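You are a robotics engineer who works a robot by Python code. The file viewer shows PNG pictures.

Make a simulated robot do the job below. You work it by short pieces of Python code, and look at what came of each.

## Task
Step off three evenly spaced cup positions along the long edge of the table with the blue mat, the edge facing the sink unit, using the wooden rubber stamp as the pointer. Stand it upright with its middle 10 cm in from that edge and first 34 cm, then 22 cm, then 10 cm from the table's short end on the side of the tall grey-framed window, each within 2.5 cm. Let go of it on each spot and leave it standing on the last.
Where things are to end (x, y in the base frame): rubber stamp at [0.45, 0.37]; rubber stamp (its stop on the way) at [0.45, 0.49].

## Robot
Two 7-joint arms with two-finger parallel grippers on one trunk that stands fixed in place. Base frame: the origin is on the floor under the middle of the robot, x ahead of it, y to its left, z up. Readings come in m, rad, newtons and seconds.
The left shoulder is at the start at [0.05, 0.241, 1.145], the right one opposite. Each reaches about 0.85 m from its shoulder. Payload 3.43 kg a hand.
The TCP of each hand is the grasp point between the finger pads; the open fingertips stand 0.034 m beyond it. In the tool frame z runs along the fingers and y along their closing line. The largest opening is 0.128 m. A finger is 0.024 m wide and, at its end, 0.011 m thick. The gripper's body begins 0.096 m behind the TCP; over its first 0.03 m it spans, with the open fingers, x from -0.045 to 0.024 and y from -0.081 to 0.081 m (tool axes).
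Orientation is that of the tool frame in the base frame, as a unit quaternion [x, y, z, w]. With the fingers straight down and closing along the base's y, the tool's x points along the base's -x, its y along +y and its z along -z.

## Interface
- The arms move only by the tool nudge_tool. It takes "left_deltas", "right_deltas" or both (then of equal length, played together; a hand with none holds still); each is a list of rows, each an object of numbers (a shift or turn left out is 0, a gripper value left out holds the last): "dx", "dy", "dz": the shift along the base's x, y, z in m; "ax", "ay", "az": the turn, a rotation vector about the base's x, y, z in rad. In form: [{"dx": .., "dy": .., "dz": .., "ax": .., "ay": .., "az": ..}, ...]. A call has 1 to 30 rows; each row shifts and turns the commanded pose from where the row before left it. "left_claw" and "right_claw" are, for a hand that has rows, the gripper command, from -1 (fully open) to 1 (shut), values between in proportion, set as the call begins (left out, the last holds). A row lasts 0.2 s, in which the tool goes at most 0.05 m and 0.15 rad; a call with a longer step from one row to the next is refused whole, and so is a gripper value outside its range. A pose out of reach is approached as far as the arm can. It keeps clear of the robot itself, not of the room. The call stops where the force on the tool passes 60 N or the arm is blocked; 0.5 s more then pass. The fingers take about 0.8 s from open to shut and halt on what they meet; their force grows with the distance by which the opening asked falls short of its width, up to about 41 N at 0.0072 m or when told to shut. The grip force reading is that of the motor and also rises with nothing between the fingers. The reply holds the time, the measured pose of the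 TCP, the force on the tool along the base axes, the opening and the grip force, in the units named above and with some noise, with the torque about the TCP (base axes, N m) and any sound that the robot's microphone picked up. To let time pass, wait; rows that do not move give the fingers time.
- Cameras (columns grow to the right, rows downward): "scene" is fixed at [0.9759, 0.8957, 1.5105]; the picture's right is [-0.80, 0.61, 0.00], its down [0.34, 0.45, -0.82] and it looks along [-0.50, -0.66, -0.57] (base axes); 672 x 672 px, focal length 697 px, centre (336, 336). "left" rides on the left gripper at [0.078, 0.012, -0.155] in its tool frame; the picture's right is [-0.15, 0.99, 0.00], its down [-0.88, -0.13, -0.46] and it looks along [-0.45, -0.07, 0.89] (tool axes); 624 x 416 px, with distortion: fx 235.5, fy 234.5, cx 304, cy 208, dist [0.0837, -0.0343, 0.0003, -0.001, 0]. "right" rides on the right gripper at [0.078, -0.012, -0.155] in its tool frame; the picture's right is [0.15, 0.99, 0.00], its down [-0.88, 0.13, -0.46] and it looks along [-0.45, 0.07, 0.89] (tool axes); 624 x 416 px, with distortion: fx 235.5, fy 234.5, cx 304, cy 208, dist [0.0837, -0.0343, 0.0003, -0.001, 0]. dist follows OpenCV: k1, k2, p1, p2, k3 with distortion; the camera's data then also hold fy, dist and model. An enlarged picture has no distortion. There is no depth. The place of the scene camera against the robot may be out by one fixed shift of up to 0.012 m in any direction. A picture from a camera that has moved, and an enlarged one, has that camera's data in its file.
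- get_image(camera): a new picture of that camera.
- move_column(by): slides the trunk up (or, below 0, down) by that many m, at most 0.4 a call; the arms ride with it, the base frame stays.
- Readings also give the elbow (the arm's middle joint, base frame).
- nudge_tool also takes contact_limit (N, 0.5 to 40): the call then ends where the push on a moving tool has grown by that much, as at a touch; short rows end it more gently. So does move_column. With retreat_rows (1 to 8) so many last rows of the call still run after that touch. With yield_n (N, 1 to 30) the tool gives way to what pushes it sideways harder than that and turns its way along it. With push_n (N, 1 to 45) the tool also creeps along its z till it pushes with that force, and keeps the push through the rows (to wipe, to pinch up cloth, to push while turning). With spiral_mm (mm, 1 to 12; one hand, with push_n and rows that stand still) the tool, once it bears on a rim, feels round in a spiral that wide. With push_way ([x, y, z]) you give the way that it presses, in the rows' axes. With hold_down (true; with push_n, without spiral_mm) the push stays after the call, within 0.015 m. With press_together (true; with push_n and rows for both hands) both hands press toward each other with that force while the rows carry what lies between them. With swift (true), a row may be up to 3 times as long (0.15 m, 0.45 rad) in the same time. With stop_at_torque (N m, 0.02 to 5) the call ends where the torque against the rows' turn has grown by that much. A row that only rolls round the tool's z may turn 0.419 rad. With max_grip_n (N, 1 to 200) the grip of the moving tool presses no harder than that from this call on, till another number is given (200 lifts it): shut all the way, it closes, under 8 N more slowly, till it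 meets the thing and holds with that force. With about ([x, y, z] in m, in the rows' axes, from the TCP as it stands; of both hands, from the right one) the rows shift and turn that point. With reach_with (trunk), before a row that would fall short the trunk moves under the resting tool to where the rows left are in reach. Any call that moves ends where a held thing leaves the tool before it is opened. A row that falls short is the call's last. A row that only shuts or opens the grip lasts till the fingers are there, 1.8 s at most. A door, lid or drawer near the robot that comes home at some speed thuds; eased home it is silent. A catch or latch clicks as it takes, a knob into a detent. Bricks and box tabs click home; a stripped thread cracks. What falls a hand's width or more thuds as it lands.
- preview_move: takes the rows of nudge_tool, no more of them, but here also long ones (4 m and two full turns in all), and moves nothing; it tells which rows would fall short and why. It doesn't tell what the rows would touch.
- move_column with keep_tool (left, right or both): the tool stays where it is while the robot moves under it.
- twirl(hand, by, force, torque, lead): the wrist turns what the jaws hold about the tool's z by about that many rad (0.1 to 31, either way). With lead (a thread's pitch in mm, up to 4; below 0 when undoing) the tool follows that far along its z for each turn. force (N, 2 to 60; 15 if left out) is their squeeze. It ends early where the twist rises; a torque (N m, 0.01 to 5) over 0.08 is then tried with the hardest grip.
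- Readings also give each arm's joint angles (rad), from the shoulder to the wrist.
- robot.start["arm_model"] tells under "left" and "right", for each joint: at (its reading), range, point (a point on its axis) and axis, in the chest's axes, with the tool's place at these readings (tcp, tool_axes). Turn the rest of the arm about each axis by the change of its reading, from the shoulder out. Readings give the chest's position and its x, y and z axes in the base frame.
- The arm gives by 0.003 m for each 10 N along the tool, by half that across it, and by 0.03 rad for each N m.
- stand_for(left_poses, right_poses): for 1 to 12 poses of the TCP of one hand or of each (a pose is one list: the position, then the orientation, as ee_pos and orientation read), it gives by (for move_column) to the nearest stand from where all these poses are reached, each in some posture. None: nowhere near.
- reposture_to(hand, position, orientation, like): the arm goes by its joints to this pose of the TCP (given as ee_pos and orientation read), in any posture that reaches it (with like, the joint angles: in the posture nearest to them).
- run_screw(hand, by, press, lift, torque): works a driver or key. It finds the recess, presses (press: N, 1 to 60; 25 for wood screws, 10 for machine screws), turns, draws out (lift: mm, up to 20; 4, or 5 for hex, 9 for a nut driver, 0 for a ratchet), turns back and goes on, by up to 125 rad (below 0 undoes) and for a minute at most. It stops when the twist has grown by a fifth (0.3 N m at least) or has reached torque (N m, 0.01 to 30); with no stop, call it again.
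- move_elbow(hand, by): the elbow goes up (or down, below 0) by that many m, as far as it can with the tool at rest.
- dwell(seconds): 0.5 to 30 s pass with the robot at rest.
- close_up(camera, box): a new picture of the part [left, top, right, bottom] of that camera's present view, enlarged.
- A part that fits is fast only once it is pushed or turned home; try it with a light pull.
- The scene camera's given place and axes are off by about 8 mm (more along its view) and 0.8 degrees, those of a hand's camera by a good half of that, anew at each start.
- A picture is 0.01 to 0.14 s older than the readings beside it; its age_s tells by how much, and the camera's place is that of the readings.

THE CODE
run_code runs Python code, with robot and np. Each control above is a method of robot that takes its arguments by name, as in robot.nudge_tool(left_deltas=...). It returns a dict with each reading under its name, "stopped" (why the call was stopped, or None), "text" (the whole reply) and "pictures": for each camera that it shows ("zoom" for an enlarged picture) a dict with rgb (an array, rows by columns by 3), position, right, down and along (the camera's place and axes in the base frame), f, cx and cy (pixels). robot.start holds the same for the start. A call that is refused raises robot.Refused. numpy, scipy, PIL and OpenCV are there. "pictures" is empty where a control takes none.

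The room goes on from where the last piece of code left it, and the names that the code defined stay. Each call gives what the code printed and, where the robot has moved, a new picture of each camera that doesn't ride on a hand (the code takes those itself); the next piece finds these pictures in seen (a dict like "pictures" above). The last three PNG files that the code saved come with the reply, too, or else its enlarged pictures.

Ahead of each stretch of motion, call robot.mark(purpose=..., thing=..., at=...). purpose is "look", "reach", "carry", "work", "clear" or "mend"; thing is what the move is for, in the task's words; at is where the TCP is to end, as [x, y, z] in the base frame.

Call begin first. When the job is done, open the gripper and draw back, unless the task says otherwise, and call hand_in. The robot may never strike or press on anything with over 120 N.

Request:
begin()

```text
The code runs in /workdir/runs/start0.
time: 0.0
left_ee_pos: [0.3046, 0.3193, 1.1348]
left_orientation: [0.0, 1.0, 0.0, 0.0]
left_ft_force: [0.4, -0.3, 0.0]
left_torque: [0.02, -0.01, -0.02]
left_grip_width: 0.1281
left_grip_force: 0.1
left_joint angles: [0.019, 2.161, 0.496, 2.059, -0.812, 1.674, -2.463]
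left_elbow: [0.0632, 0.4928, 1.3239]
right_ee_pos: [0.3719, 0.0025, 1.1447]
right_orientation: [0.0, 1.0, -0.001, 0.0]
right_ft_force: [-0.5, -0.1, 0.3]
right_torque: [-0.01, -0.02, -0.01]
right_grip_width: 0.1278
right_grip_force: 0.1
right_joint angles: [2.026, 0.183, -1.351, 1.529, -1.115, 1.868, -1.676]
right_elbow: [0.3276, -0.279, 1.2828]
trunk travel left (down, up): [-0.316, 0.085]
chest position: [0.0001, -0.0002, 1.1457]
chest axes: [[1.0, 0.0, 0.0], [0.0, 1.0, 0.0], [0.0, 0.0, 1.0]]
at 0 s; pictures: scene
```

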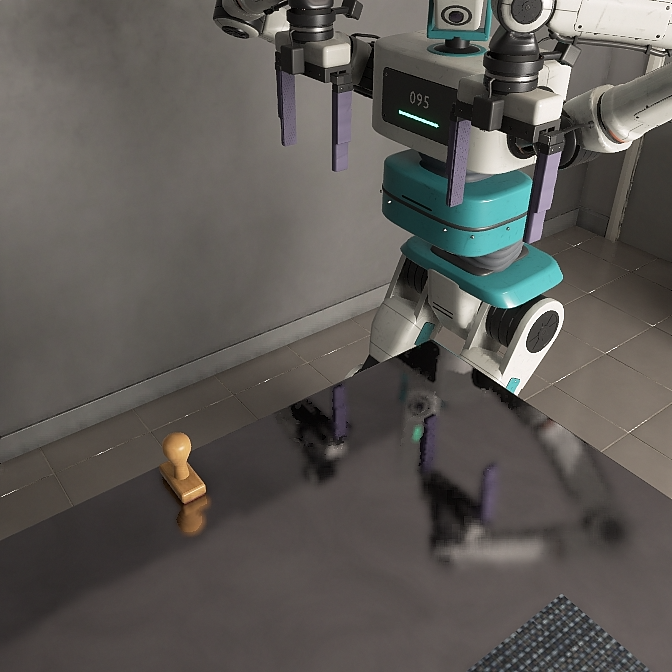

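```python
from PIL import Image
print(robot.start.keys())
S=robot.start['pictures']['scene']
print({k:v for k,v in S.items() if k!='rgb'})
L=robot.get_image(camera='left'); R=robot.get_image(camera='right')
print(L['text'])
for n,r in (('left',L),('right',R)):
    p=r['pictures'][n]; print({k:v for k,v in p.items() if k!='rgb'})
    Image.fromarray(p['rgb']).resize((1248,832),Image.LANCZOS).save(n+'0.png')
Z=robot.close_up(camera='scene',box=[130,415,242,527])
z=Z['pictures']['zoom']; print({k:v for k,v in z.items() if k!='rgb'}, z['rgb'].shape)
Image.fromarray(z['rgb']).save('z0.png')
```

```text
dict_keys(['stopped', 'text', 'time', 'left_ee_pos', 'left_orientation', 'left_ft_force', 'left_torque', 'left_grip_width', 'left_grip_force', 'left_joint angles', 'left_elbow', 'right_ee_pos', 'right_orientation', 'right_ft_force', 'right_torque', 'right_grip_width', 'right_grip_force', 'right_joint angles', 'right_elbow', 'trunk travel left (down, up)', 'chest position', 'chest axes', 'pictures', 'arm_model'])
{'position': array([0.9759, 0.8957, 1.5105]), 'right': array([-0.7952,  0.6063,  0.    ]), 'down': array([ 0.3433,  0.4503, -0.8242]), 'along': array([-0.4998, -0.6555, -0.5662]), 'f': 697.0, 'cx': 336.0, 'cy': 336.0, 'age_s': 0.028}
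taken
{'position': array([0.2259, 0.3303, 1.2902]), 'right': array([1.459e-01, 9.893e-01, 5.000e-04]), 'down': array([ 0.8804, -0.13  ,  0.4561]), 'along': array([ 0.4512, -0.0662, -0.89  ]), 'f': 235.5, 'cx': 304.0, 'cy': 208.0, 'fy': 234.5, 'dist': array([ 0.0837, -0.0343,  0.0003, -0.001 ,  0.    ]), 'model': 'radial', 'age_s': 0.04}
{'position': array([ 0.294 , -0.0092,  1.3013]), 'right': array([-1.458e-01,  9.893e-01, -7.000e-04]), 'down': array([0.881 , 0.1302, 0.4549]), 'along': array([ 0.4501,  0.0657, -0.8906]), 'f': 235.5, 'cx': 304.0, 'cy': 208.0, 'fy': 234.5, 'dist': array([ 0.0837, -0.0343,  0.0003, -0.001 ,  0.    ]), 'model': 'radial', 'age_s': 0.046}
{'position': array([0.9759, 0.8957, 1.5105]), 'right': array([-0.7952,  0.6063,  0.    ]), 'down': array([ 0.3433,  0.4503, -0.8242]), 'along': array([-0.4998, -0.6555, -0.5662]), 'f': 4182.2, 'cx': 1236.0, 'cy': -474.0, 'age_s': 0.028} (672, 672, 3)
at 0 s; pictures: left0.png, right0.png, z0.png
```

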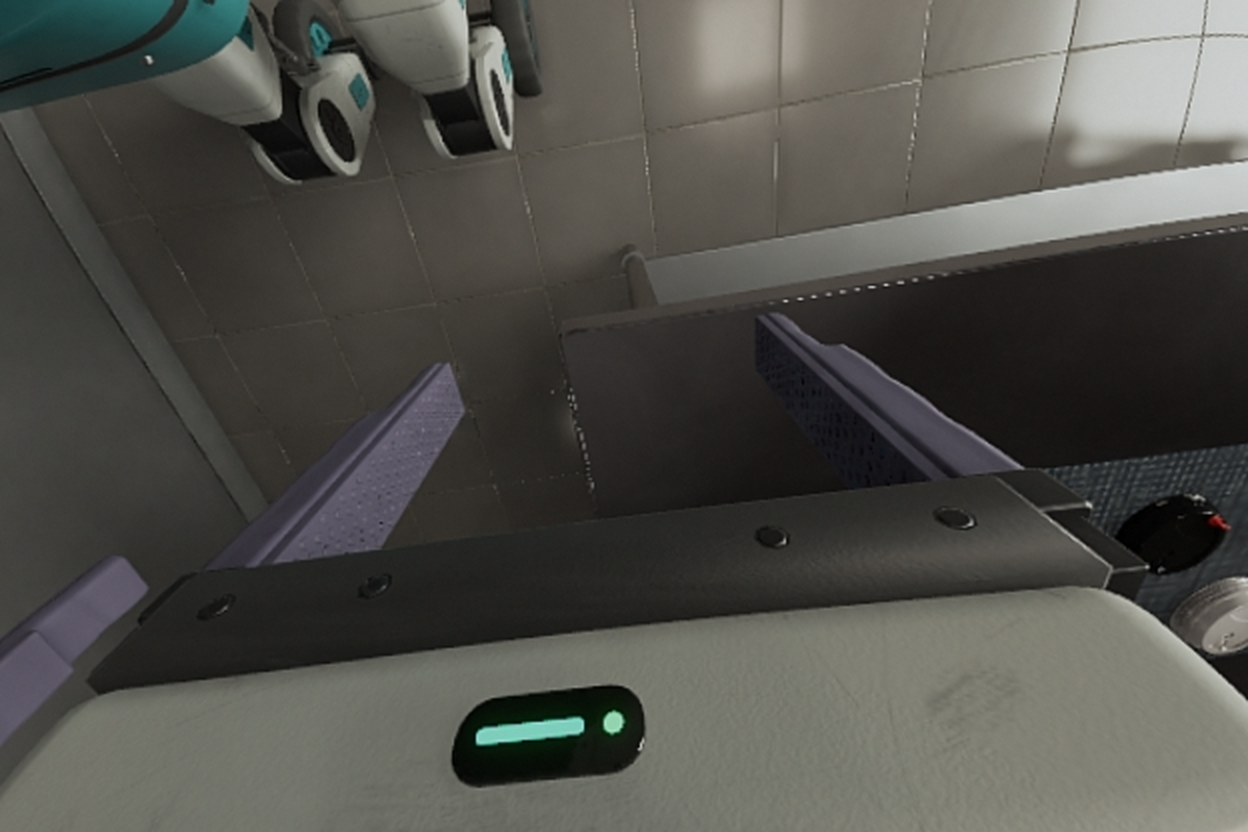

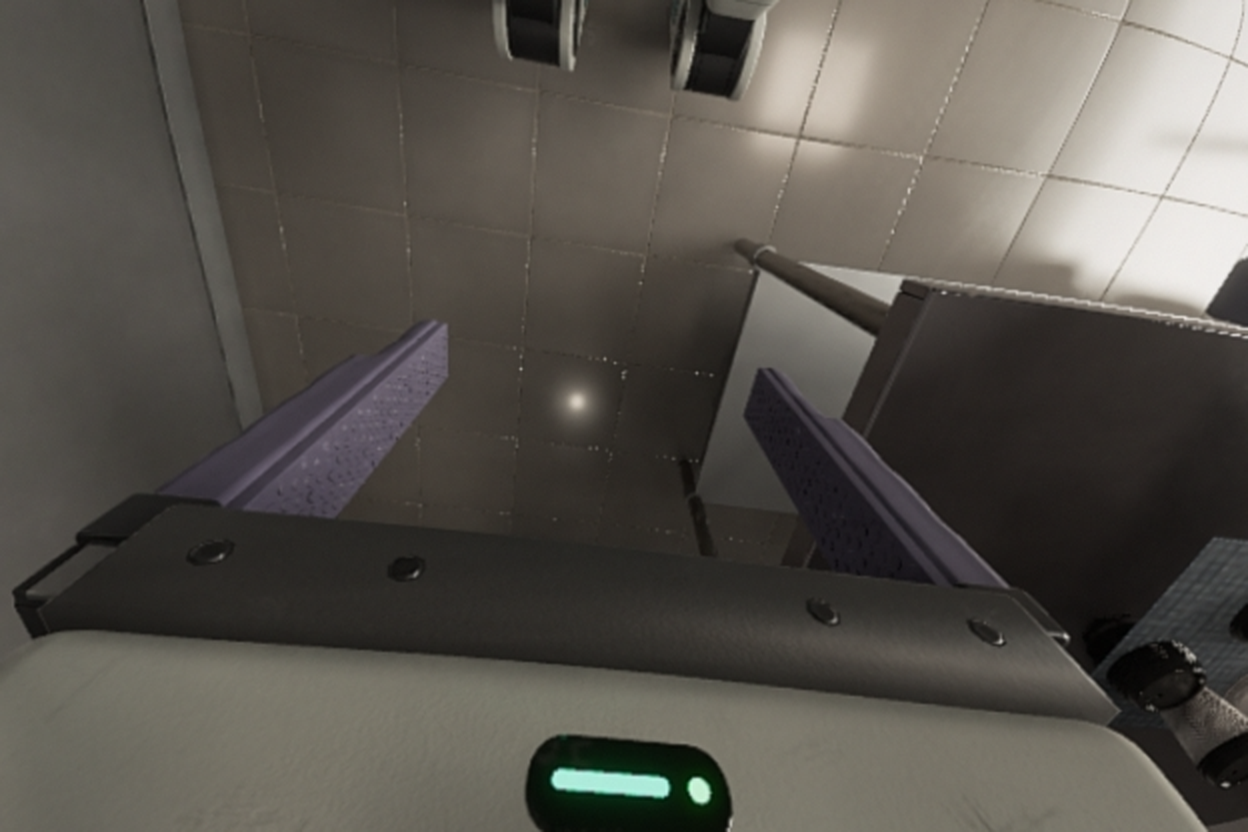

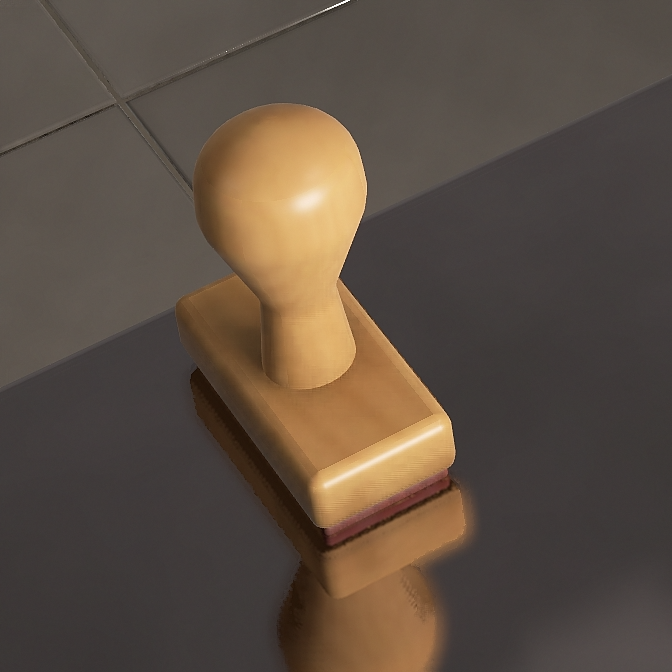

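```python
import cv2
def ray(p,u,v):
    if 'dist' in p:
        K=np.array([[p['f'],0,p['cx']],[0,p['fy'],p['cy']],[0,0,1]])
        x,y=cv2.undistortPoints(np.array([[[u,v]]],float),K,np.array(p['dist']))[0,0]
    else:
        x=(u-p['cx'])/p['f']; y=(v-p['cy'])/p.get('fy',p['f'])
    d=p['along']+x*p['right']+y*p['down']
    return np.array(p['position']),d/np.linalg.norm(d)
def onz(p,u,v,z):
    o,d=ray(p,u,v); return o+d*(z-o[2])/d[2]
def tri(rs):
    A=np.zeros((3,3));b=np.zeros(3)
    for o,d in rs:
        M=np.eye(3)-np.outer(d,d);A+=M;b+=M@o
    x=np.linalg.solve(A,b)
    return x,[np.linalg.norm(np.cross(x-o,d)) for o,d in rs]
def proj(p,X):
    d=np.array(X)-p['position']; c=np.array([d@p['right'],d@p['down'],d@p['along']])
    if 'dist' in p:
        K=np.array([[p['f'],0,p['cx']],[0,p['fy'],p['cy']],[0,0,1]])
        return cv2.projectPoints(c[None],np.zeros(3),np.zeros(3),K,np.array(p['dist']))[0][0,0]
    return np.array([p['cx']+p['f']*c[0]/c[2],p['cy']+p.get('fy',p['f'])*c[1]/c[2]])
def zoom(cam,box,name):
    z=robot.close_up(camera=cam,box=box)['pictures']['zoom']
    Image.fromarray(z['rgb']).save(name); print(name,z['rgb'].shape,z['f'],z['cx'],z['cy']); return z
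zs=zoom('scene',[380,300,492,412],'a.png')
zl=zoom('left',[250,130,354,200],'b.png')
zr=zoom('right',[410,110,514,180],'c.png')
```

```text
a.png (672, 672, 3) 4182.2 -264.0 216.0
b.png (414, 624, 3) 1399.2 323.4 461.5
c.png (414, 624, 3) 1412.0 -603.4 575.7
at 0 s; pictures: a.png, b.png, c.png
```

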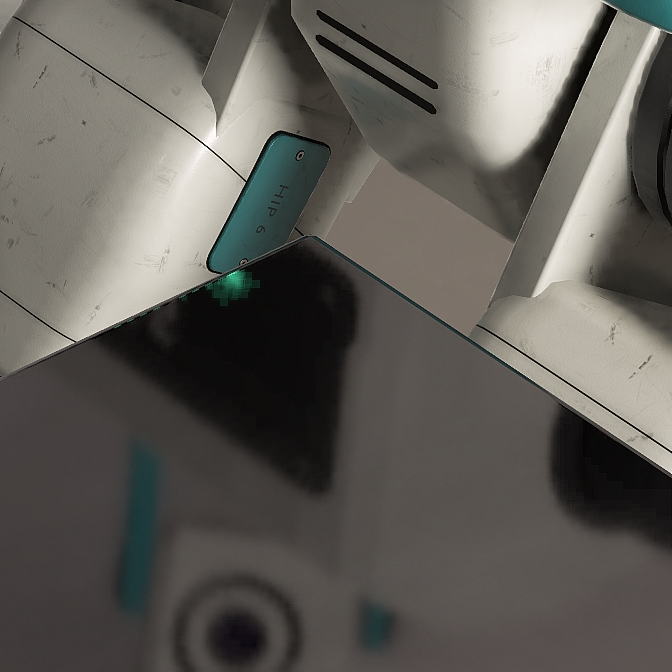

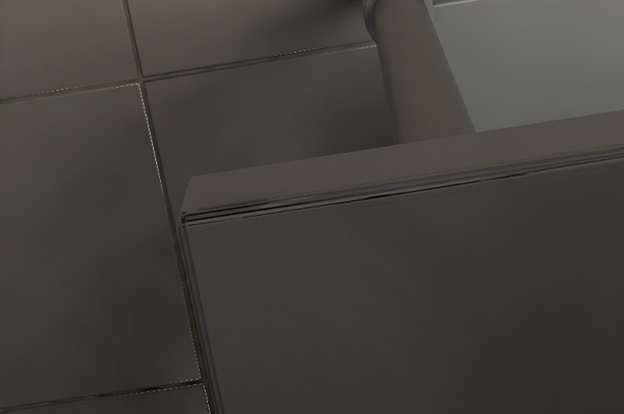

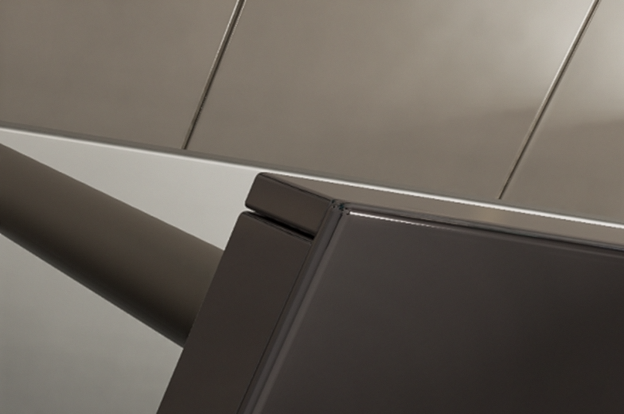

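```python
rs=[ray(zs,308,235),ray(zl,181,219),ray(zr,340,203)]
print(tri(rs)); print(tri(rs[1:])); print(tri(rs[:2])); print(tri([rs[0],rs[2]]))
for zt in (0.86,0.88,0.9):
    print(zt,[onz(S,*uv,zt).round(3) for uv in [(431,339),(0,541),(672,499),(562,595)]])
    print('  stamp bottom corners',[onz(z,*uv,zt).round(4) for uv in [(328,548),(452,484),(192,369)]])
```

```text
(array([0.33606207, 0.27529126, 0.8982017 ]), [np.float64(0.014020751984295735), np.float64(0.005447473074680146), np.float64(0.009407766756872502)])
(array([0.34256274, 0.27100066, 0.89202405]), [np.float64(6.955832029731847e-05), np.float64(6.955832029741066e-05)])
(array([0.33340499, 0.28046756, 0.90539785]), [np.float64(0.0087485601663395), np.float64(0.008748560166339413)])
(array([0.33356348, 0.27713224, 0.89563265]), [np.float64(0.011504282231622706), np.float64(0.011504282231622582)])
0.86 [array([0.283, 0.244, 0.86 ]), array([0.963, 0.24 , 0.86 ]), array([0.288, 0.675, 0.86 ]), array([0.506, 0.678, 0.86 ])]
  stamp bottom corners [array([0.7698, 0.3219, 0.86  ]), array([0.7415, 0.3219, 0.86  ]), array([0.7697, 0.2596, 0.86  ])]
0.88 [array([0.304, 0.264, 0.88 ]), array([0.964, 0.26 , 0.88 ]), array([0.309, 0.681, 0.88 ]), array([0.521, 0.685, 0.88 ])]
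  stamp bottom corners [array([0.7761, 0.3395, 0.88  ]), array([0.7487, 0.3395, 0.88  ]), array([0.7761, 0.2792, 0.88  ])]
0.9 [array([0.326, 0.284, 0.9  ]), array([0.964, 0.28 , 0.9  ]), array([0.33 , 0.688, 0.9  ]), array([0.535, 0.692, 0.9  ])]
  stamp bottom corners [array([0.7824, 0.3572, 0.9   ]), array([0.7559, 0.3572, 0.9   ]), array([0.7824, 0.2987, 0.9   ])]
at 0 s; pictures: none, as the robot has not moved
```

```python
zt=0.892
a,b,c=[onz(z,*uv,zt) for uv in [(328,548),(452,484),(192,369)]]
ctr=(b+c)/2; print(a,b,c,ctr)
def atxy(p,u,v,xy):
    o,d=ray(p,u,v); t=((np.array(xy)-o[:2])@d[:2])/(d[:2]@d[:2]); return o+t*d,t
for n,uv in dict(knob=(281,188),neckbase=(309,358),neck=(301,300)).items():
    X,t=atxy(z,*uv,ctr[:2]); print(n,X.round(4),t, 'px/mm',z['f']/t/1000)
from scipy.spatial.transform import Rotation as Rot
q0=Rot.from_quat([0,1,0,0])
for lean in (0,10,20,30):
    q=(Rot.from_rotvec([0,-np.radians(lean),0])*q0).as_quat()
    poses=[[0.785,0.315,0.955,*q],[0.785,0.315,1.03,*q],[0.45,0.61,0.955,*q],[0.45,0.49,0.955,*q],[0.45,0.37,0.955,*q]]
    print(lean,robot.stand_for(left_poses=poses)['text'])
    print(robot.preview_move(left_deltas=[dict(dx=0.48,dy=0,dz=-0.1,ay=-np.radians(lean)),dict(dz=-0.08),dict(dz=0.05),dict(dx=-0.335,dy=0.29),dict(dz=-0.05),dict(dy=-0.12),dict(dy=-0.12)])['text'])
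print(robot.start['arm_model']['left'])
```

```text
[0.77989211 0.35013164 0.892     ] [0.75299925 0.35009897 0.892     ] [0.77988049 0.29092313 0.892     ] [0.76643987 0.32051105 0.892     ]
knob [0.7659 0.3207 0.9562] 0.825820372468514 px/mm 5.064297442189166
neckbase [0.7663 0.3206 0.9108] 0.8569116966892353 px/mm 4.880549555057249
neck [0.7659 0.3207 0.9266] 0.8459944514639159 px/mm 4.943531240379988
0 by: None
left hand would fall short: row 1, 2, 3, 4, 5, 6 (row 1: joint 1, 2 at its end (1 is at the shoulder); short by 0.203 m and 0.0 rad; another posture of the arm reaches the last pose; with reach_with the robot looks for a place from which the rows are in reach)
10 by: None
left hand would fall short: row 1, 2, 3, 4, 5, 6 (row 1: joint 1, 2 at its end (1 is at the shoulder); short by 0.176 m and 0.052 rad; another posture of the arm reaches the last pose; with reach_with the robot looks for a place from which the rows are in reach)
20 by: None
left hand would fall short: row 1, 2, 3, 4, 5, 6 (row 1: joint 1, 2 at its end (1 is at the shoulder); short by 0.141 m and 0.105 rad; another posture of the arm reaches the last pose; with reach_with the robot looks for a place from which the rows are in reach)
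30 by: None
left hand would fall short: row 1, 2, 3, 4, 5, 6 (row 1: joint 1, 2 at its end (1 is at the shoulder); short by 0.1 m and 0.105 rad; another posture of the arm reaches the last pose; with reach_with the robot looks for a place from which the rows are in reach)
{'at': [0.01955, 2.16124, 0.4955, 2.06019, -0.81123, 1.6729, -2.46318], 'range': [[-1.15192, 2.96706], [-0.40143, 2.56563], [-2.56563, 2.56563], [0.03491, 2.51327], [-2.86234, 2.86234], [-2.00713, 2.00713], [-3.00197, 3.00197]], 'point': [[0.05, 0.1768, 0.0], [0.05, 0.2412, 0.0], [0.049, 0.3184, 0.0518], [0.0641, 0.4934, 0.1808], [0.1464, 0.4456, 0.2043], [0.3045, 0.3183, 0.2251], [0.3045, 0.3183, 0.1701]], 'axis': [[0.0, -1.0, 0.0], [0.9998, 0.0, 0.0195], [0.0109, -0.8307, -0.5566], [0.4897, 0.4898, -0.7214], [-0.7746, 0.6241, -0.102], [0.6274, 0.7787, 0.0001], [-0.0001, 0.0, 1.0]], 'slides': [False, False, False, False, False, False, False], 'tcp': [0.3045, 0.3183, -0.0109], 'tool_axes': [[-1.0, -0.0002, -0.0001], [-0.0002, 1.0, 0.0], [0.0001, 0.0, -1.0]]}
at 0 s; pictures: scene
```

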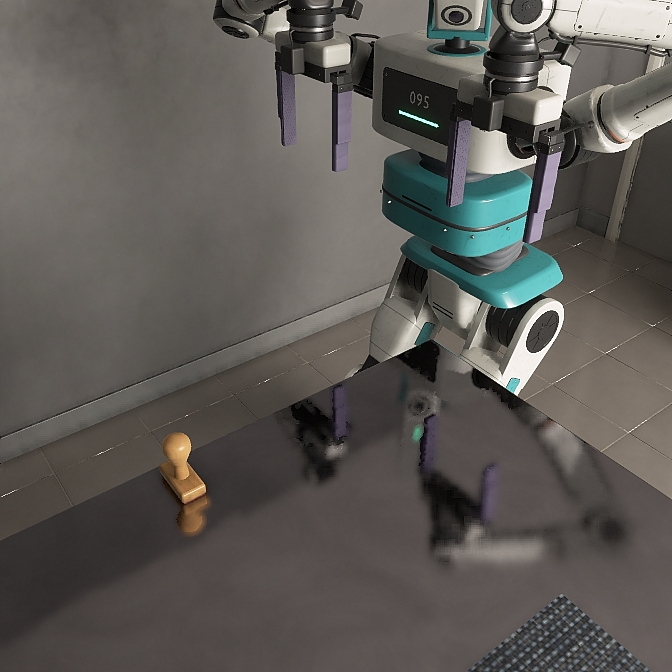

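```python
from scipy.optimize import least_squares
M=robot.start['arm_model']['left']; chest=np.array(robot.start['chest position'])
at=np.array(M['at']); rng=np.array(M['range']); P=np.array(M['point']); AX=np.array(M['axis']); AX/=np.linalg.norm(AX,axis=1)[:,None]
def fk(q):
    Rm=np.eye(3); t=np.zeros(3); pts=[]
    for i in range(7):
        pts.append(Rm@P[i]+t+chest)
        Ri=Rot.from_rotvec(AX[i]*(q[i]-at[i])).as_matrix()
        t=t+Rm@(P[i]-Ri@P[i]); Rm=Rm@Ri
    return Rm@np.array(M['tcp'])+t+chest, Rm@np.array(M['tool_axes']).T, np.array(pts)
def ik(p,Rt,seed,w=0.01,ref=None):
    ref=seed if ref is None else ref
    def f(q):
        x,Rm,_=fk(q); return np.r_[(x-p)*10,Rot.from_matrix(Rm@Rt.as_matrix().T).as_rotvec()*3,w*(q-ref)]
    s=least_squares(f,np.clip(seed,rng[:,0]+.06,rng[:,1]-.06),bounds=(rng[:,0]+.05,rng[:,1]-.05))
    return s.x,np.linalg.norm(s.fun[:6])
def ori(lean,yaw=0,flip=False):
    return Rot.from_rotvec([0,0,np.radians(yaw)])*Rot.from_rotvec([0,-np.radians(lean),0])*q0*Rot.from_rotvec([0,0,np.pi*flip])
np.set_printoptions(precision=3,suppress=True,linewidth=160)
G=np.array([0.785,0.315,0.956])
for lean in (45,50):
  for flip in (False,True):
    O=ori(lean,0,flip); pre=G-0.11*O.apply([0,0,1])
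    print('lean',lean,'flip',flip,pre, robot.stand_for(left_poses=[[*p,*O.as_quat()] for p in (G,pre,G+[0,0,.04],[.45,.61,.956],[.45,.49,.956],[.45,.37,.956])])['text'])
    sols=[]
    rs_=np.random.RandomState(0)
    for k in range(14):
        q,e=ik(pre,O,rs_.uniform(rng[:,0],rng[:,1]),w=0.02,ref=at)
        if e<0.01 and not any(np.abs(q-s).max()<0.1 for s in sols): sols.append(q)
    for q in sols:
        path=np.array([fk(at+(q-at)*s)[0] for s in np.linspace(0,1,11)])
        dev=np.linalg.norm(np.cross(path-path[0],(pre-path[0])/np.linalg.norm(pre-path[0])),axis=1).max()
        print('  ',q,'dist',np.linalg.norm(q-at).round(2),'elbow',fk(q)[2][3],'dev',dev.round(3),'minz',path[:,2].min().round(3))
for lean in (45,50,55):
    pre=G-0.11*ori(lean).apply([0,0,1]); d=pre-np.array(robot.start['left_ee_pos']); e=G-pre
    print(lean,robot.preview_move(left_deltas=[dict(dx=d[0],dy=d[1],dz=d[2],ay=-np.radians(lean)),dict(dx=e[0],dz=e[2]),dict(dz=0.04),dict(dx=-0.335,dy=0.295),dict(dz=-0.04),dict(dy=-0.12),dict(dy=-0.12)])['text'])
```

```text
lean 45 flip False [0.707 0.315 1.034] by: 0.0
   [ 1.172  0.631 -0.678  1.364 -2.399  1.367 -2.749] dist 2.87 elbow [0.294 0.414 1.06 ] dev 0.17 minz 1.006
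   [ 1.231 -0.351  0.801  1.363  2.585  1.471  2.508] dist 6.68 elbow [0.334 0.148 1.06 ] dev 0.414 minz 0.987
   [ 2.134 -0.351  2.34   1.364  1.651  0.708  2.006] dist 6.45 elbow [0.308 0.148 1.292] dev 0.474 minz 0.842
   [ 1.23  -0.351  0.801  1.364 -0.556 -1.471 -0.633] dist 4.65 elbow [0.334 0.148 1.06 ] dev 0.5 minz 1.034
   [-0.943  2.516  0.667  1.364 -1.485  0.571 -2.387] dist 1.8 elbow [0.269 0.413 1.285] dev 0.029 minz 1.034
lean 45 flip True [0.707 0.315 1.034] by: 0.0
   [ 1.036  0.405 -0.286  1.364 -2.689  1.516  0.174] dist 3.96 elbow [0.307 0.358 1.016] dev 0.185 minz 1.011
   [ 1.23  -0.351  0.801  1.364 -0.556 -1.471  2.508] dist 6.56 elbow [0.334 0.148 1.06 ] dev 0.5 minz 1.034
   [ 1.231 -0.351  0.801  1.364  2.585  1.472 -0.633] dist 4.83 elbow [0.334 0.148 1.06 ] dev 0.414 minz 0.987
   [ 1.087  0.521 -0.466  1.364  0.597 -1.451 -2.857] dist 4.14 elbow [0.3   0.387 1.034] dev 0.353 minz 1.034
   [ 2.135 -0.351  2.341  1.365 -1.49  -0.707  2.004] dist 6.38 elbow [0.308 0.148 1.292] dev 0.571 minz 0.928
   [-0.943  2.516  0.667  1.363 -1.483  0.571  0.753] dist 3.68 elbow [0.269 0.413 1.285] dev 0.029 minz 1.034
   [ 2.134 -0.351  2.34   1.363  1.65   0.708 -1.134] dist 4.84 elbow [0.308 0.148 1.292] dev 0.474 minz 0.842
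lean 50 flip False [0.701 0.315 1.027] by: 0.0
   [ 1.067  0.67  -0.634  1.484 -2.461  1.296 -2.703] dist 2.8 elbow [0.277 0.424 1.039] dev 0.164 minz 1.004
   [ 1.11  -0.351  0.721  1.483  2.719  1.447  2.508] dist 6.72 elbow [0.322 0.147 1.028] dev 0.409 minz 0.984
   [ 2.218 -0.296  2.516  1.484  1.838  0.567  1.694] dist 6.39 elbow [0.299 0.162 1.314] dev 0.492 minz 0.807
   [ 1.11  -0.351  0.721  1.484 -0.422 -1.447 -0.633] dist 4.6 elbow [0.322 0.147 1.028] dev 0.47 minz 1.027
lean 50 flip True [0.701 0.315 1.027] by: 0.0
   [ 0.921  0.388 -0.208  1.484 -2.749  1.459  0.159] dist 3.93 elbow [0.292 0.354 0.987] dev 0.176 minz 1.009
   [ 1.11  -0.351  0.72   1.484  2.72   1.447 -0.633] dist 4.87 elbow [0.322 0.147 1.028] dev 0.409 minz 0.984
   [ 1.11  -0.351  0.721  1.484 -0.422 -1.447  2.508] dist 6.52 elbow [0.322 0.147 1.028] dev 0.47 minz 1.027
   [ 1.018  0.612 -0.526  1.484  0.618 -1.339 -2.763] dist 4.0 elbow [0.28  0.411 1.024] dev 0.32 minz 1.027
   [ 2.217 -0.296  2.516  1.485 -1.301 -0.567  1.691] dist 6.15 elbow [0.299 0.162 1.314] dev 0.558 minz 0.891
   [-1.102  2.344  0.955  1.483 -1.908  0.673  0.944] dist 3.96 elbow [0.259 0.451 1.239] dev 0.035 minz 1.027
   [ 2.17  -0.351  2.42   1.483  1.884  0.638 -1.409] dist 4.94 elbow [0.303 0.147 1.3  ] dev 0.484 minz 0.821
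45 left hand would fall short: row 2, 3, 4, 5, 6 (row 2: joint 1, 2 at its end (1 is at the shoulder); short by 0.056 m and 0.0 rad; another posture of the arm reaches the last pose; with reach_with the robot looks for a place from which the rows are in reach)
50 left hand would fall short: row 2, 3, 4, 5, 6 (row 2: joint 1, 2 at its end (1 is at the shoulder); short by 0.044 m and 0.0 rad; another posture of the arm reaches the last pose; with reach_with the robot looks for a place from which the rows are in reach)
55 left hand would fall short: row 2, 3, 4, 5, 6 (row 2: joint 1, 2 at its end (1 is at the shoulder); short by 0.038 m and 0.0 rad; another posture of the arm reaches the last pose; with reach_with the robot looks for a place from which the rows are in reach)
at 0 s; pictures: scene
```

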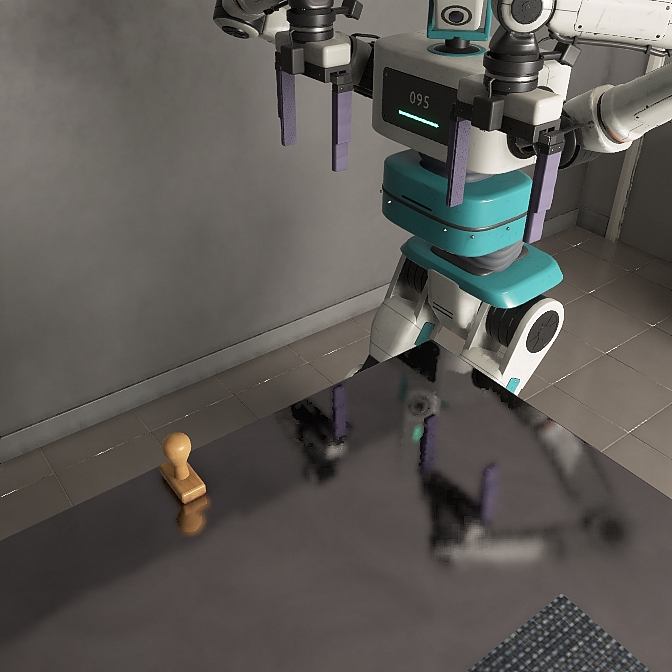

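```python
mid=rng.mean(1)
for flip,seed in ((False,[1.172,0.631,-0.678,1.364,-2.399,1.367,-2.749]),(False,[1.45,0.75,-1.1,1.364,-2.1,1.2,-2.6]),(True,[1.172,0.631,-0.678,1.364,-2.399,1.367,0.39])):
    O=ori(45,0,flip); pre=G-0.11*O.apply([0,0,1])
    q,e=ik(pre,O,np.array(seed)); print('flip',flip,q,e)
    for s in np.linspace(0,1,9):
        x,Rm,pts=fk(at+(q-at)*s); print('   ',x,'z',Rm[:,2],'elb',pts[3],'wr',pts[5])
    qq=q.copy(); last=pre
    for p in (G,G+[0,0,.04],[.45,.61,.996],[.45,.61,.956],[.45,.49,.956],[.45,.37,.956],[.40,.37,1.05]):
        p=np.array(p)
        for s in np.linspace(0,1,8)[1:]:
            qq,e=ik(last+(p-last)*s,O,qq)
        last=p
        print(p,qq,round(e,4),'margin',np.minimum(qq-rng[:,0],rng[:,1]-qq).min().round(2),'elb',fk(qq)[2][3])
```

```text
flip False [ 1.172  0.631 -0.678  1.364 -2.399  1.367 -2.749] 4.505451995340711e-08
    [0.305 0.318 1.135] z [ 0.  0. -1.] elb [0.064 0.493 1.327] wr [0.305 0.318 1.371]
    [0.35  0.375 1.137] z [ 0.2   -0.083 -0.976] elb [0.048 0.524 1.274] wr [0.303 0.395 1.368]
    [0.391 0.429 1.124] z [ 0.353 -0.127 -0.927] elb [0.048 0.543 1.216] wr [0.308 0.459 1.343]
    [0.433 0.468 1.097] z [ 0.458 -0.145 -0.877] elb [0.065 0.551 1.16 ] wr [0.325 0.502 1.303]
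    [0.482 0.484 1.061] z [ 0.525 -0.147 -0.839] elb [0.098 0.546 1.111] wr [0.358 0.519 1.259]
    [0.537 0.475 1.029] z [ 0.566 -0.136 -0.813] elb [0.142 0.529 1.074] wr [0.404 0.507 1.221]
    [0.597 0.44  1.009] z [ 0.599 -0.109 -0.793] elb [0.194 0.5   1.052] wr [0.455 0.466 1.196]
    [0.655 0.385 1.009] z [ 0.641 -0.063 -0.765] elb [0.246 0.461 1.048] wr [0.504 0.4   1.189]
    [0.707 0.315 1.034] z [ 0.707 -0.    -0.707] elb [0.294 0.414 1.06 ] wr [0.54  0.315 1.201]
[0.785 0.315 0.956] [ 1.225  0.42  -0.732  0.84  -2.44   1.048 -2.93 ] 0.0 margin 0.07 elb [0.326 0.355 1.062]
[0.785 0.315 0.996] [ 1.293  0.419 -0.726  0.842 -2.428  1.119 -2.939] 0.0 margin 0.06 elb [0.332 0.355 1.081]
[0.45  0.61  0.996] [ 0.791  1.922 -0.99   1.851 -1.571  0.555 -2.952] 0.4218 margin 0.05 elb [-0.007  0.538  1.218]
[0.45  0.61  0.956] [ 0.604  1.925 -0.982  1.832 -1.571  0.375 -2.952] 0.3716 margin 0.05 elb [0.007 0.538 1.228]
[0.45  0.49  0.956] [ 0.749  1.898 -1.009  2.086 -1.829  0.512 -2.652] 0.0 margin 0.35 elb [0.001 0.54  1.214]
[0.45  0.37  0.956] [ 0.815  1.673 -0.943  2.368 -2.251  0.897 -2.151] 0.0 margin 0.15 elb [0.047 0.551 1.165]
[0.4  0.37 1.05] [ 1.124  1.853 -0.853  2.463 -1.788  1.054 -2.358] 0.0469 margin 0.05 elb [-0.009  0.543  1.189]
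flip False [ 1.413  0.776 -1.132  1.364 -2.156  1.184 -2.586] 4.589480389019942e-06
    [0.305 0.318 1.135] z [ 0.  0. -1.] elb [0.064 0.493 1.327] wr [0.305 0.318 1.371]
    [0.348 0.374 1.133] z [ 0.185 -0.102 -0.977] elb [0.044 0.522 1.278] wr [0.304 0.398 1.364]
    [0.387 0.425 1.116] z [ 0.329 -0.163 -0.93 ] elb [0.041 0.541 1.224] wr [0.309 0.463 1.335]
    [0.43  0.459 1.085] z [ 0.428 -0.195 -0.883] elb [0.057 0.55  1.173] wr [0.329 0.505 1.293]
    [0.479 0.469 1.048] z [ 0.49  -0.205 -0.847] elb [0.089 0.549 1.13 ] wr [0.364 0.517 1.248]
    [0.536 0.454 1.016] z [ 0.53  -0.193 -0.826] elb [0.134 0.537 1.1  ] wr [0.411 0.499 1.211]
    [0.596 0.419 1.   ] z [ 0.569 -0.155 -0.808] elb [0.185 0.515 1.088] wr [0.462 0.455 1.191]
    [0.654 0.37  1.004] z [ 0.623 -0.088 -0.777] elb [0.237 0.484 1.094] wr [0.507 0.391 1.188]
    [0.707 0.315 1.034] z [ 0.707 -0.    -0.707] elb [0.282 0.445 1.117] wr [0.54  0.315 1.201]
[0.785 0.315 0.956] [ 1.369  0.513 -1.161  0.84  -2.15   0.925 -2.8  ] 0.0 margin 0.2 elb [0.325 0.377 1.097]
[0.785 0.315 0.996] [ 1.434  0.512 -1.149  0.842 -2.13   0.996 -2.818] 0.0 margin 0.18 elb [0.328 0.377 1.116]
[0.45  0.61  0.996] [ 0.791  1.922 -0.99   1.851 -1.571  0.555 -2.952] 0.4218 margin 0.05 elb [-0.007  0.538  1.218]
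[0.45  0.61  0.956] [ 0.603  1.925 -0.982  1.832 -1.571  0.375 -2.952] 0.3716 margin 0.05 elb [0.007 0.538 1.228]
[0.45  0.49  0.956] [ 0.749  1.898 -1.009  2.086 -1.829  0.512 -2.652] 0.0 margin 0.35 elb [0.001 0.54  1.214]
[0.45  0.37  0.956] [ 0.815  1.673 -0.943  2.368 -2.251  0.897 -2.151] 0.0 margin 0.15 elb [0.047 0.551 1.165]
[0.4  0.37 1.05] [ 1.124  1.853 -0.853  2.463 -1.788  1.054 -2.358] 0.0469 margin 0.05 elb [-0.009  0.543  1.189]
flip True [ 1.172  0.631 -0.678  1.364 -2.4    1.368  0.392] 1.5057165855587986e-07
    [0.305 0.318 1.135] z [ 0.  0. -1.] elb [0.064 0.493 1.327] wr [0.305 0.318 1.371]
    [0.35  0.375 1.137] z [ 0.2   -0.083 -0.976] elb [0.048 0.524 1.274] wr [0.303 0.395 1.368]
    [0.391 0.429 1.124] z [ 0.353 -0.127 -0.927] elb [0.048 0.543 1.216] wr [0.308 0.459 1.343]
    [0.433 0.468 1.097] z [ 0.458 -0.145 -0.877] elb [0.065 0.551 1.16 ] wr [0.325 0.502 1.303]
    [0.482 0.484 1.061] z [ 0.525 -0.147 -0.839] elb [0.098 0.546 1.111] wr [0.358 0.519 1.259]
    [0.537 0.475 1.029] z [ 0.566 -0.135 -0.813] elb [0.142 0.529 1.074] wr [0.404 0.507 1.221]
    [0.597 0.44  1.009] z [ 0.599 -0.109 -0.793] elb [0.194 0.5   1.052] wr [0.455 0.466 1.196]
    [0.655 0.385 1.009] z [ 0.641 -0.063 -0.765] elb [0.246 0.461 1.048] wr [0.504 0.4   1.189]
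    [0.707 0.315 1.034] z [ 0.707 -0.    -0.707] elb [0.294 0.414 1.06 ] wr [0.54  0.315 1.201]
[0.785 0.315 0.956] [ 1.225  0.42  -0.731  0.84  -2.441  1.048  0.212] 0.0 margin 0.42 elb [0.326 0.355 1.062]
[0.785 0.315 0.996] [ 1.293  0.419 -0.725  0.842 -2.428  1.119  0.203] 0.0 margin 0.43 elb [0.332 0.355 1.081]
[0.45  0.61  0.996] [ 0.805  1.907 -0.997  1.681 -1.142  0.62  -0.3  ] 0.0001 margin 0.66 elb [-0.005  0.539  1.213]
[0.45  0.61  0.956] [ 0.792  1.876 -1.093  1.68  -1.135  0.513 -0.336] 0.0 margin 0.69 elb [0.002 0.542 1.206]
[0.45  0.49  0.956] [ 0.654  1.919 -0.943  2.086 -1.826  0.474  0.511] 0.0 margin 0.43 elb [0.004 0.538 1.225]
[0.45  0.37  0.956] [ 0.728  1.681 -0.863  2.368 -2.253  0.888  1.   ] 0.0 margin 0.15 elb [0.047 0.551 1.168]
[0.4  0.37 1.05] [ 1.037  1.877 -0.784  2.463 -1.781  1.019  0.792] 0.0472 margin 0.05 elb [-0.012  0.541  1.199]
at 0 s; pictures: none, as the robot has not moved
```

```python
def sim(lean,yg,yps,flip,seed,verbose=False):
    O=ori(lean,yg,flip); pre=G-0.11*O.apply([0,0,1])
    q,e=ik(pre,O,np.array(seed)); qq=q.copy(); last=pre; ly=yg; out=[]
    Of=ori(lean,yps[2],flip)
    W=[(G,yg),(G+[0,0,.04],yg),([.45,.61,.99],yps[0]),([.45,.61,.956],yps[0]),([.45,.49,.956],yps[1]),([.45,.37,.956],yps[2]),(np.array([.45,.37,1.03])-0.03*Of.apply([0,0,1]),yps[2])]
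    for p,y in W:
        p=np.array(p)
        for s in np.linspace(0,1,5)[1:]:
            qq,e=ik(last+(p-last)*s,ori(lean,ly+(y-ly)*s,flip),qq)
        last=p; ly=y
        m=np.minimum(qq-rng[:,0],rng[:,1]-qq)
        out.append('%.2f/j%d'%(m.min(),m.argmin()+1)+('!' if e>0.01 else ''))
        if verbose: print(p,qq,'elb',fk(qq)[2][3],'wr',fk(qq)[2][5])
    print(lean,yg,yps,flip,q,out); return q
sd=[1.413,0.776,-1.132,1.364,-2.156,1.184,-2.586]
for yg,yps in ((0,(15,15,15)),(0,(25,25,25)),(15,(15,15,15)),(15,(30,22,15)),(20,(20,20,20)),(10,(30,20,10)),(0,(28,14,0))):
    sim(45,yg,yps,False,sd)
sim(45,0,(0,0,0),True,sd[:6]+[0.55],True)
```

```text
45 0 (15, 15, 15) False [ 1.413  0.776 -1.132  1.364 -2.156  1.184 -2.586] ['0.20/j7', '0.18/j7', '0.23/j7', '0.29/j7', '0.33/j4', '0.10/j4', '0.06/j4']
45 0 (25, 25, 25) False [ 1.413  0.776 -1.132  1.364 -2.156  1.184 -2.586] ['0.20/j7', '0.18/j7', '0.58/j7', '0.62/j4', '0.29/j4', '0.11/j4', '0.07/j4']
45 15 (15, 15, 15) False [ 1.446  0.646 -1.182  1.347 -2.357  1.353 -2.243] ['0.49/j5', '0.52/j5', '0.23/j7', '0.28/j7', '0.33/j4', '0.10/j4', '0.06/j4']
45 15 (30, 22, 15) False [ 1.446  0.646 -1.182  1.347 -2.357  1.353 -2.243] ['0.49/j5', '0.52/j5', '0.60/j4', '0.60/j4', '0.30/j4', '0.10/j4', '0.06/j4']
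45 20 (20, 20, 20) False [ 1.46   0.59  -1.199  1.31  -2.406  1.409 -2.152] ['0.44/j5', '0.47/j5', '0.41/j7', '0.48/j7', '0.31/j4', '0.10/j4', '0.06/j4']
45 10 (30, 20, 10) False [ 1.433  0.696 -1.166  1.368 -2.3    1.294 -2.344] ['0.47/j7', '0.44/j7', '0.60/j4', '0.60/j4', '0.31/j4', '0.11/j4', '0.07/j4']
45 0 (28, 14, 0) False [ 1.413  0.776 -1.132  1.364 -2.156  1.184 -2.586] ['0.20/j7', '0.18/j7', '0.60/j4', '0.61/j4', '0.33/j4', '0.15/j4', '0.11/j4']
[0.785 0.315 0.956] [ 1.368  0.513 -1.159  0.84  -2.151  0.926  0.341] elb [0.325 0.377 1.097] wr [0.618 0.315 1.123]
[0.785 0.315 0.996] [ 1.434  0.512 -1.148  0.842 -2.131  0.996  0.323] elb [0.328 0.377 1.116] wr [0.618 0.315 1.163]
[0.45 0.61 0.99] [ 1.262  1.843 -1.314  1.682 -1.335  0.748 -0.225] elb [-0.01   0.545  1.17 ] wr [0.283 0.61  1.157]
[0.45  0.61  0.956] [ 1.237  1.834 -1.399  1.68  -1.322  0.64  -0.253] elb [-0.007  0.545  1.169] wr [0.283 0.61  1.123]
[0.45  0.49  0.956] [ 1.205  1.842 -1.356  2.086 -1.851  0.655  0.418] elb [-0.008  0.545  1.173] wr [0.283 0.49  1.123]
[0.45  0.37  0.956] [ 1.239  1.655 -1.347  2.368 -2.246  0.932  0.955] elb [0.045 0.552 1.152] wr [0.283 0.37  1.123]
[0.429 0.37  1.051] [ 1.419  1.701 -1.119  2.4   -1.867  1.172  0.787] elb [0.029 0.551 1.158] wr [0.262 0.37  1.218]
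45 0 (0, 0, 0) True [ 1.412  0.776 -1.131  1.364 -2.156  1.184  0.555] ['0.71/j5', '0.73/j5', '0.72/j2', '0.73/j2', '0.43/j4', '0.15/j4', '0.11/j4']
at 0 s; pictures: none, as the robot has not moved
```

```python
qpre=sim(42,20,(20,20,20),False,sd)
O=ori(42,20); G=np.array([0.783,0.315,0.957]); pre=G-0.11*O.apply([0,0,1])
path=np.array([fk(at+(qpre-at)*s)[0] for s in np.linspace(0,1,11)]); print(path)
assert path[:,2].min()>0.99
robot.mark(purpose='reach',thing='wooden rubber stamp',at=G.tolist())
r=robot.reposture_to(hand='left',position=pre.tolist(),orientation=O.as_quat().tolist(),like=qpre.tolist())
print(r['text'])
L1=robot.get_image(camera='left')['pictures']['left']
Image.fromarray(L1['rgb']).resize((1248,832),Image.LANCZOS).save('l1.png')
print(proj(L1,G))
```

```text
42 20 (20, 20, 20) False [ 1.493  0.56  -1.2    1.227 -2.345  1.421 -2.206] ['0.50/j5', '0.53/j5', '0.36/j7', '0.42/j7', '0.34/j4', '0.13/j4', '0.10/j4']
[[0.305 0.318 1.135]
 [0.34  0.371 1.134]
 [0.37  0.421 1.119]
 [0.402 0.457 1.09 ]
 [0.439 0.476 1.053]
 [0.482 0.474 1.016]
 [0.53  0.454 0.986]
 [0.58  0.421 0.969]
 [0.629 0.38  0.97 ]
 [0.675 0.335 0.993]
 [0.716 0.29  1.038]]
Traceback (most recent call last):
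  File "code8", line 5, in <module>
    assert path[:,2].min()>0.99
           ^^^^^^^^^^^^^^^^^^^^
AssertionError
at 0 s; pictures: none, as the robot has not moved
```

```python
pre=G-0.11*O.apply([0,0,1])+[0,0,0.015]
qpre,e=ik(pre,O,np.array([1.25,0.46,-0.7,1.227,-2.55,1.58,-2.35]))
path=np.array([fk(at+(qpre-at)*s)[0] for s in np.linspace(0,1,11)]); print(qpre,e,path[:,2].min())
assert path[:,2].min()>0.99 and e<0.01
robot.mark(purpose='reach',thing='wooden rubber stamp',at=G.tolist())
r=robot.reposture_to(hand='left',position=pre.tolist(),orientation=O.as_quat().tolist(),like=qpre.tolist())
print(r['text'])
L1=robot.get_image(camera='left')['pictures']['left']
Image.fromarray(L1['rgb']).resize((1248,832),Image.LANCZOS).save('l1.png')
print(proj(L1,G))
```

```text
[ 1.315  0.437 -0.775  1.225 -2.636  1.584 -2.397] 5.80942238726944e-06 0.988517524524168
Traceback (most recent call last):
  File "code9", line 5, in <module>
    assert path[:,2].min()>0.99 and e<0.01
           ^^^^^^^^^^^^^^^^^^^^^^^^^^^^^^^
AssertionError
at 0 s; pictures: none, as the robot has not moved
```

```python
robot.mark(purpose='reach',thing='wooden rubber stamp',at=G.tolist())
r=robot.reposture_to(hand='left',position=pre.tolist(),orientation=O.as_quat().tolist(),like=qpre.tolist())
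print(r['text'])
L1=robot.get_image(camera='left')['pictures']['left']
Image.fromarray(L1['rgb']).resize((1248,832),Image.LANCZOS).save('l1.png')
u,v=proj(L1,G); print(u,v)
zl1=zoom('left',[int(u)-90,int(v)-80,int(u)+90,int(v)+40],'b.png')
```

```text
time: 3.8
left_ee_pos: [0.7135, 0.2883, 1.053]
left_orientation: [-0.163, 0.919, 0.062, 0.354]
left_ft_force: [0.2, 0.5, 0.2]
left_torque: [0.03, 0.02, -0.02]
left_grip_width: 0.1281
left_grip_force: 0.0
left_joint angles: [1.346, 0.463, -0.843, 1.225, -2.581, 1.564, -2.361]
left_elbow: [0.329, 0.3665, 1.0982]
right_ee_pos: [0.3719, 0.0023, 1.1446]
right_orientation: [0.0, 1.0, -0.001, 0.0]
right_ft_force: [-0.1, 0.4, 0.9]
right_torque: [0.03, -0.01, 0.0]
right_grip_width: 0.1278
right_grip_force: 0.1
right_joint angles: [2.026, 0.183, -1.351, 1.529, -1.115, 1.868, -1.676]
right_elbow: [0.3276, -0.279, 1.2828]
trunk travel left (down, up): [-0.316, 0.085]
chest position: [0.0001, -0.0003, 1.1459]
chest axes: [[1.0, -0.0001, 0.0], [0.0001, 1.0, 0.0001], [0.0, -0.0001, 1.0]]
303.32119756423697 153.15094827267868
b.png (414, 624, 3) 826.0 314.8 465.4
at 4 s; pictures: scene, l1.png, b.png
```

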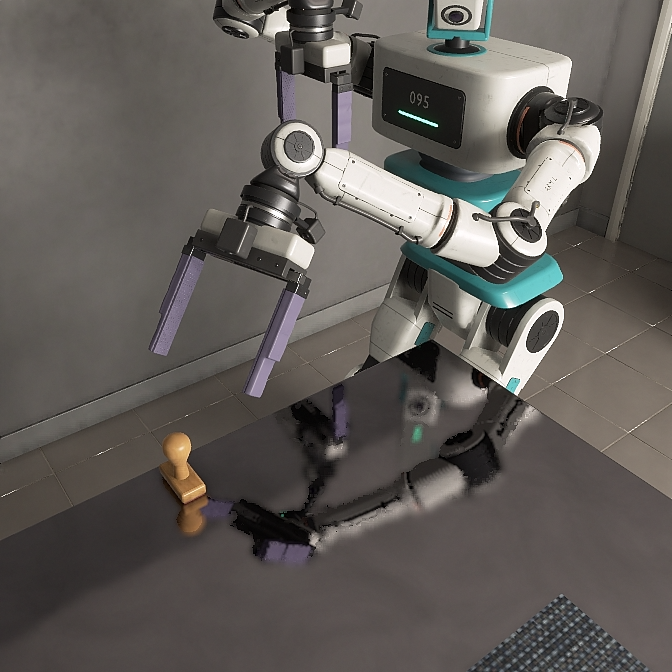

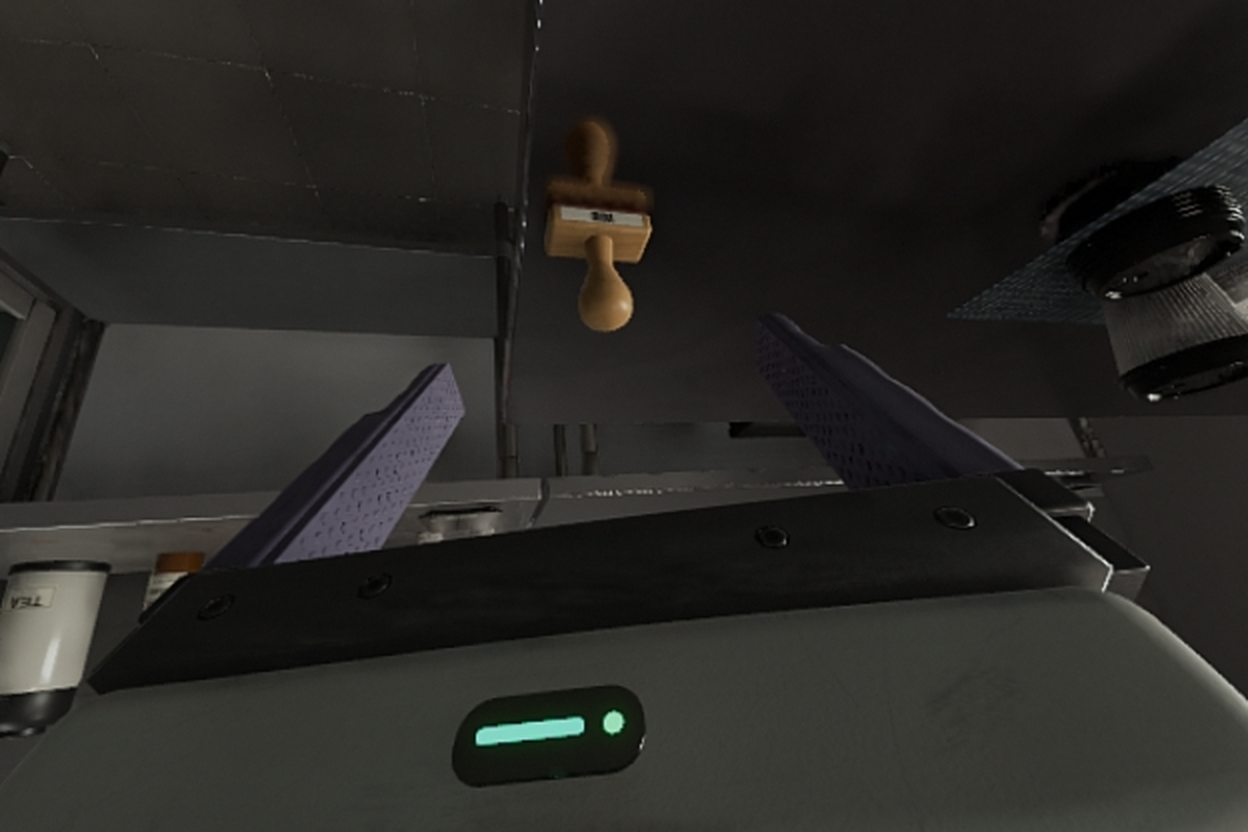

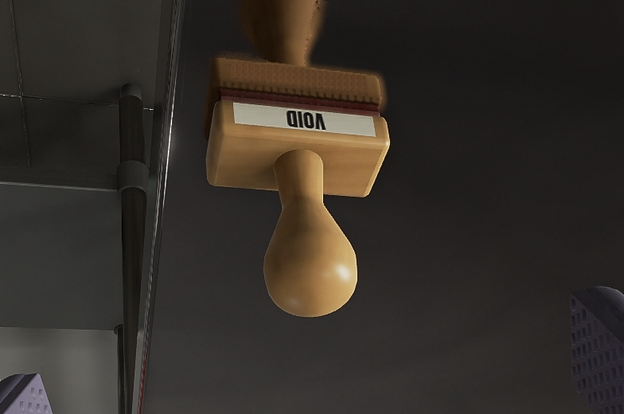

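```python
zf=zoom('scene',[125,290,285,450],'a.png')
tcp=np.array(r['left_ee_pos']); Om=Rot.from_quat(r['left_orientation'])
img=zf['rgb'].copy(); img2=np.array(Image.fromarray(L1['rgb']).resize((1872,1248),Image.LANCZOS))
for sy in (-1,1):
    for sx in (-1,1):
        for w in (0.064,0.075):
            X=tcp+Om.apply([sx*0.012,sy*w,0.034]); uv=proj(zf,X); uv2=proj(L1,X)*3; print(sy,sx,w,uv,uv2)
            cv2.circle(img,tuple(int(round(k)) for k in uv),2,(255,0,0),-1)
            cv2.circle(img2,tuple(int(round(k)) for k in uv2),2,(255,0,0),-1)
Image.fromarray(img).save('a.png'); Image.fromarray(img2[350:750,550:1300]).save('c.png')
print(tri([ray(z,281,188),ray(zl1,310.5,270)]))
o,d1=ray(zl1,263.5,270);_,d2=ray(zl1,357.5,270); ang=np.arccos(d1@d2); print('knob ang',ang, 'range if 34mm',0.017/np.sin(ang/2))
o,d=ray(zl1,310.5,270); print(o,d,o+d*0.017/np.sin(ang/2))
print([onz(zl1,*uv,0.892) for uv in [(221,87),(379,104)]])
print([onz(zl1,*uv,0.892) for uv in [(178,20),(143,400)]])
```

```text
a.png (672, 672, 3) 2927.6 886.2 193.2
-1 -1 0.064 [ 46.863 277.448] [705.052 630.803]
-1 -1 0.075 [ 18.394 264.755] [669.136 635.543]
-1 1 0.064 [102.621 292.152] [681.241 557.454]
-1 1 0.075 [ 74.561 279.702] [643.341 562.525]
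1 -1 0.064 [405.431 437.317] [1134.215  573.58 ]
1 -1 0.075 [438.801 452.195] [1173.452  568.296]
1 1 0.064 [455.285 448.64 ] [1134.114  493.722]
1 1 0.075 [488.034 463.172] [1175.633  487.594]
(array([0.77 , 0.316, 0.959]), [np.float64(0.0067658277992482755), np.float64(0.0067658277992481185)])
knob ang 0.11063811525515362 range if 34mm 0.3074649928508314
[0.557 0.244 1.117] [ 0.789  0.245 -0.563] [0.8   0.32  0.944]
[array([0.771, 0.286, 0.892]), array([0.77 , 0.343, 0.892])]
[array([0.747, 0.269, 0.892]), array([1.014, 0.272, 0.892])]
at 4 s; pictures: a.png, c.png
```

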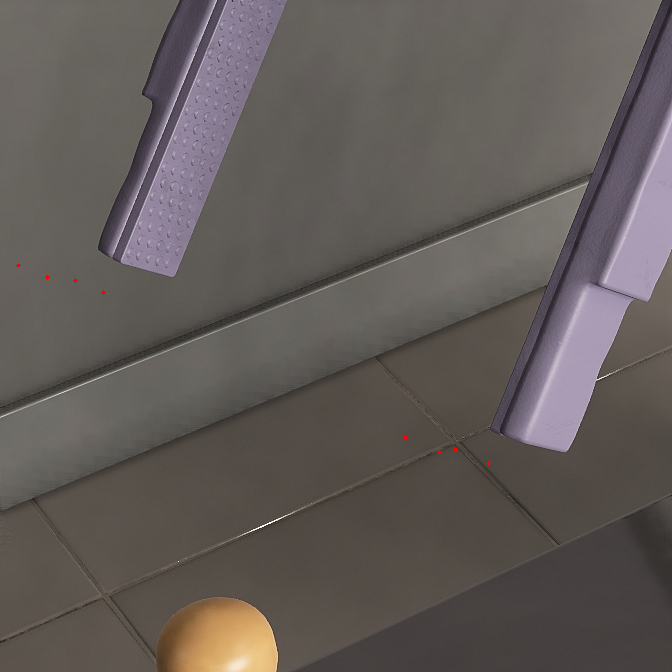

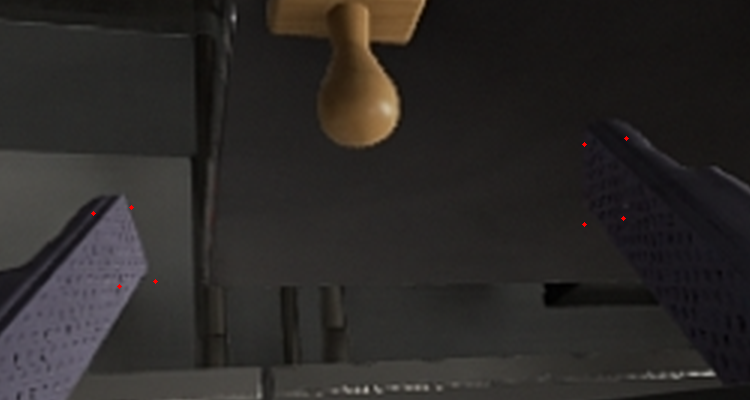

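```python
zfa=zoom('left',[175,160,279,230],'a.png'); zfb=zoom('left',[340,135,444,205],'b.png'); zfr=zoom('scene',[255,85,367,197],'c.png')
```

```text
a.png (414, 624, 3) 1393.0 758.5 283.6
b.png (414, 624, 3) 1397.2 -200.0 431.1
c.png (672, 672, 3) 4182.2 486.0 1506.0
at 4 s; pictures: a.png, b.png, c.png
```

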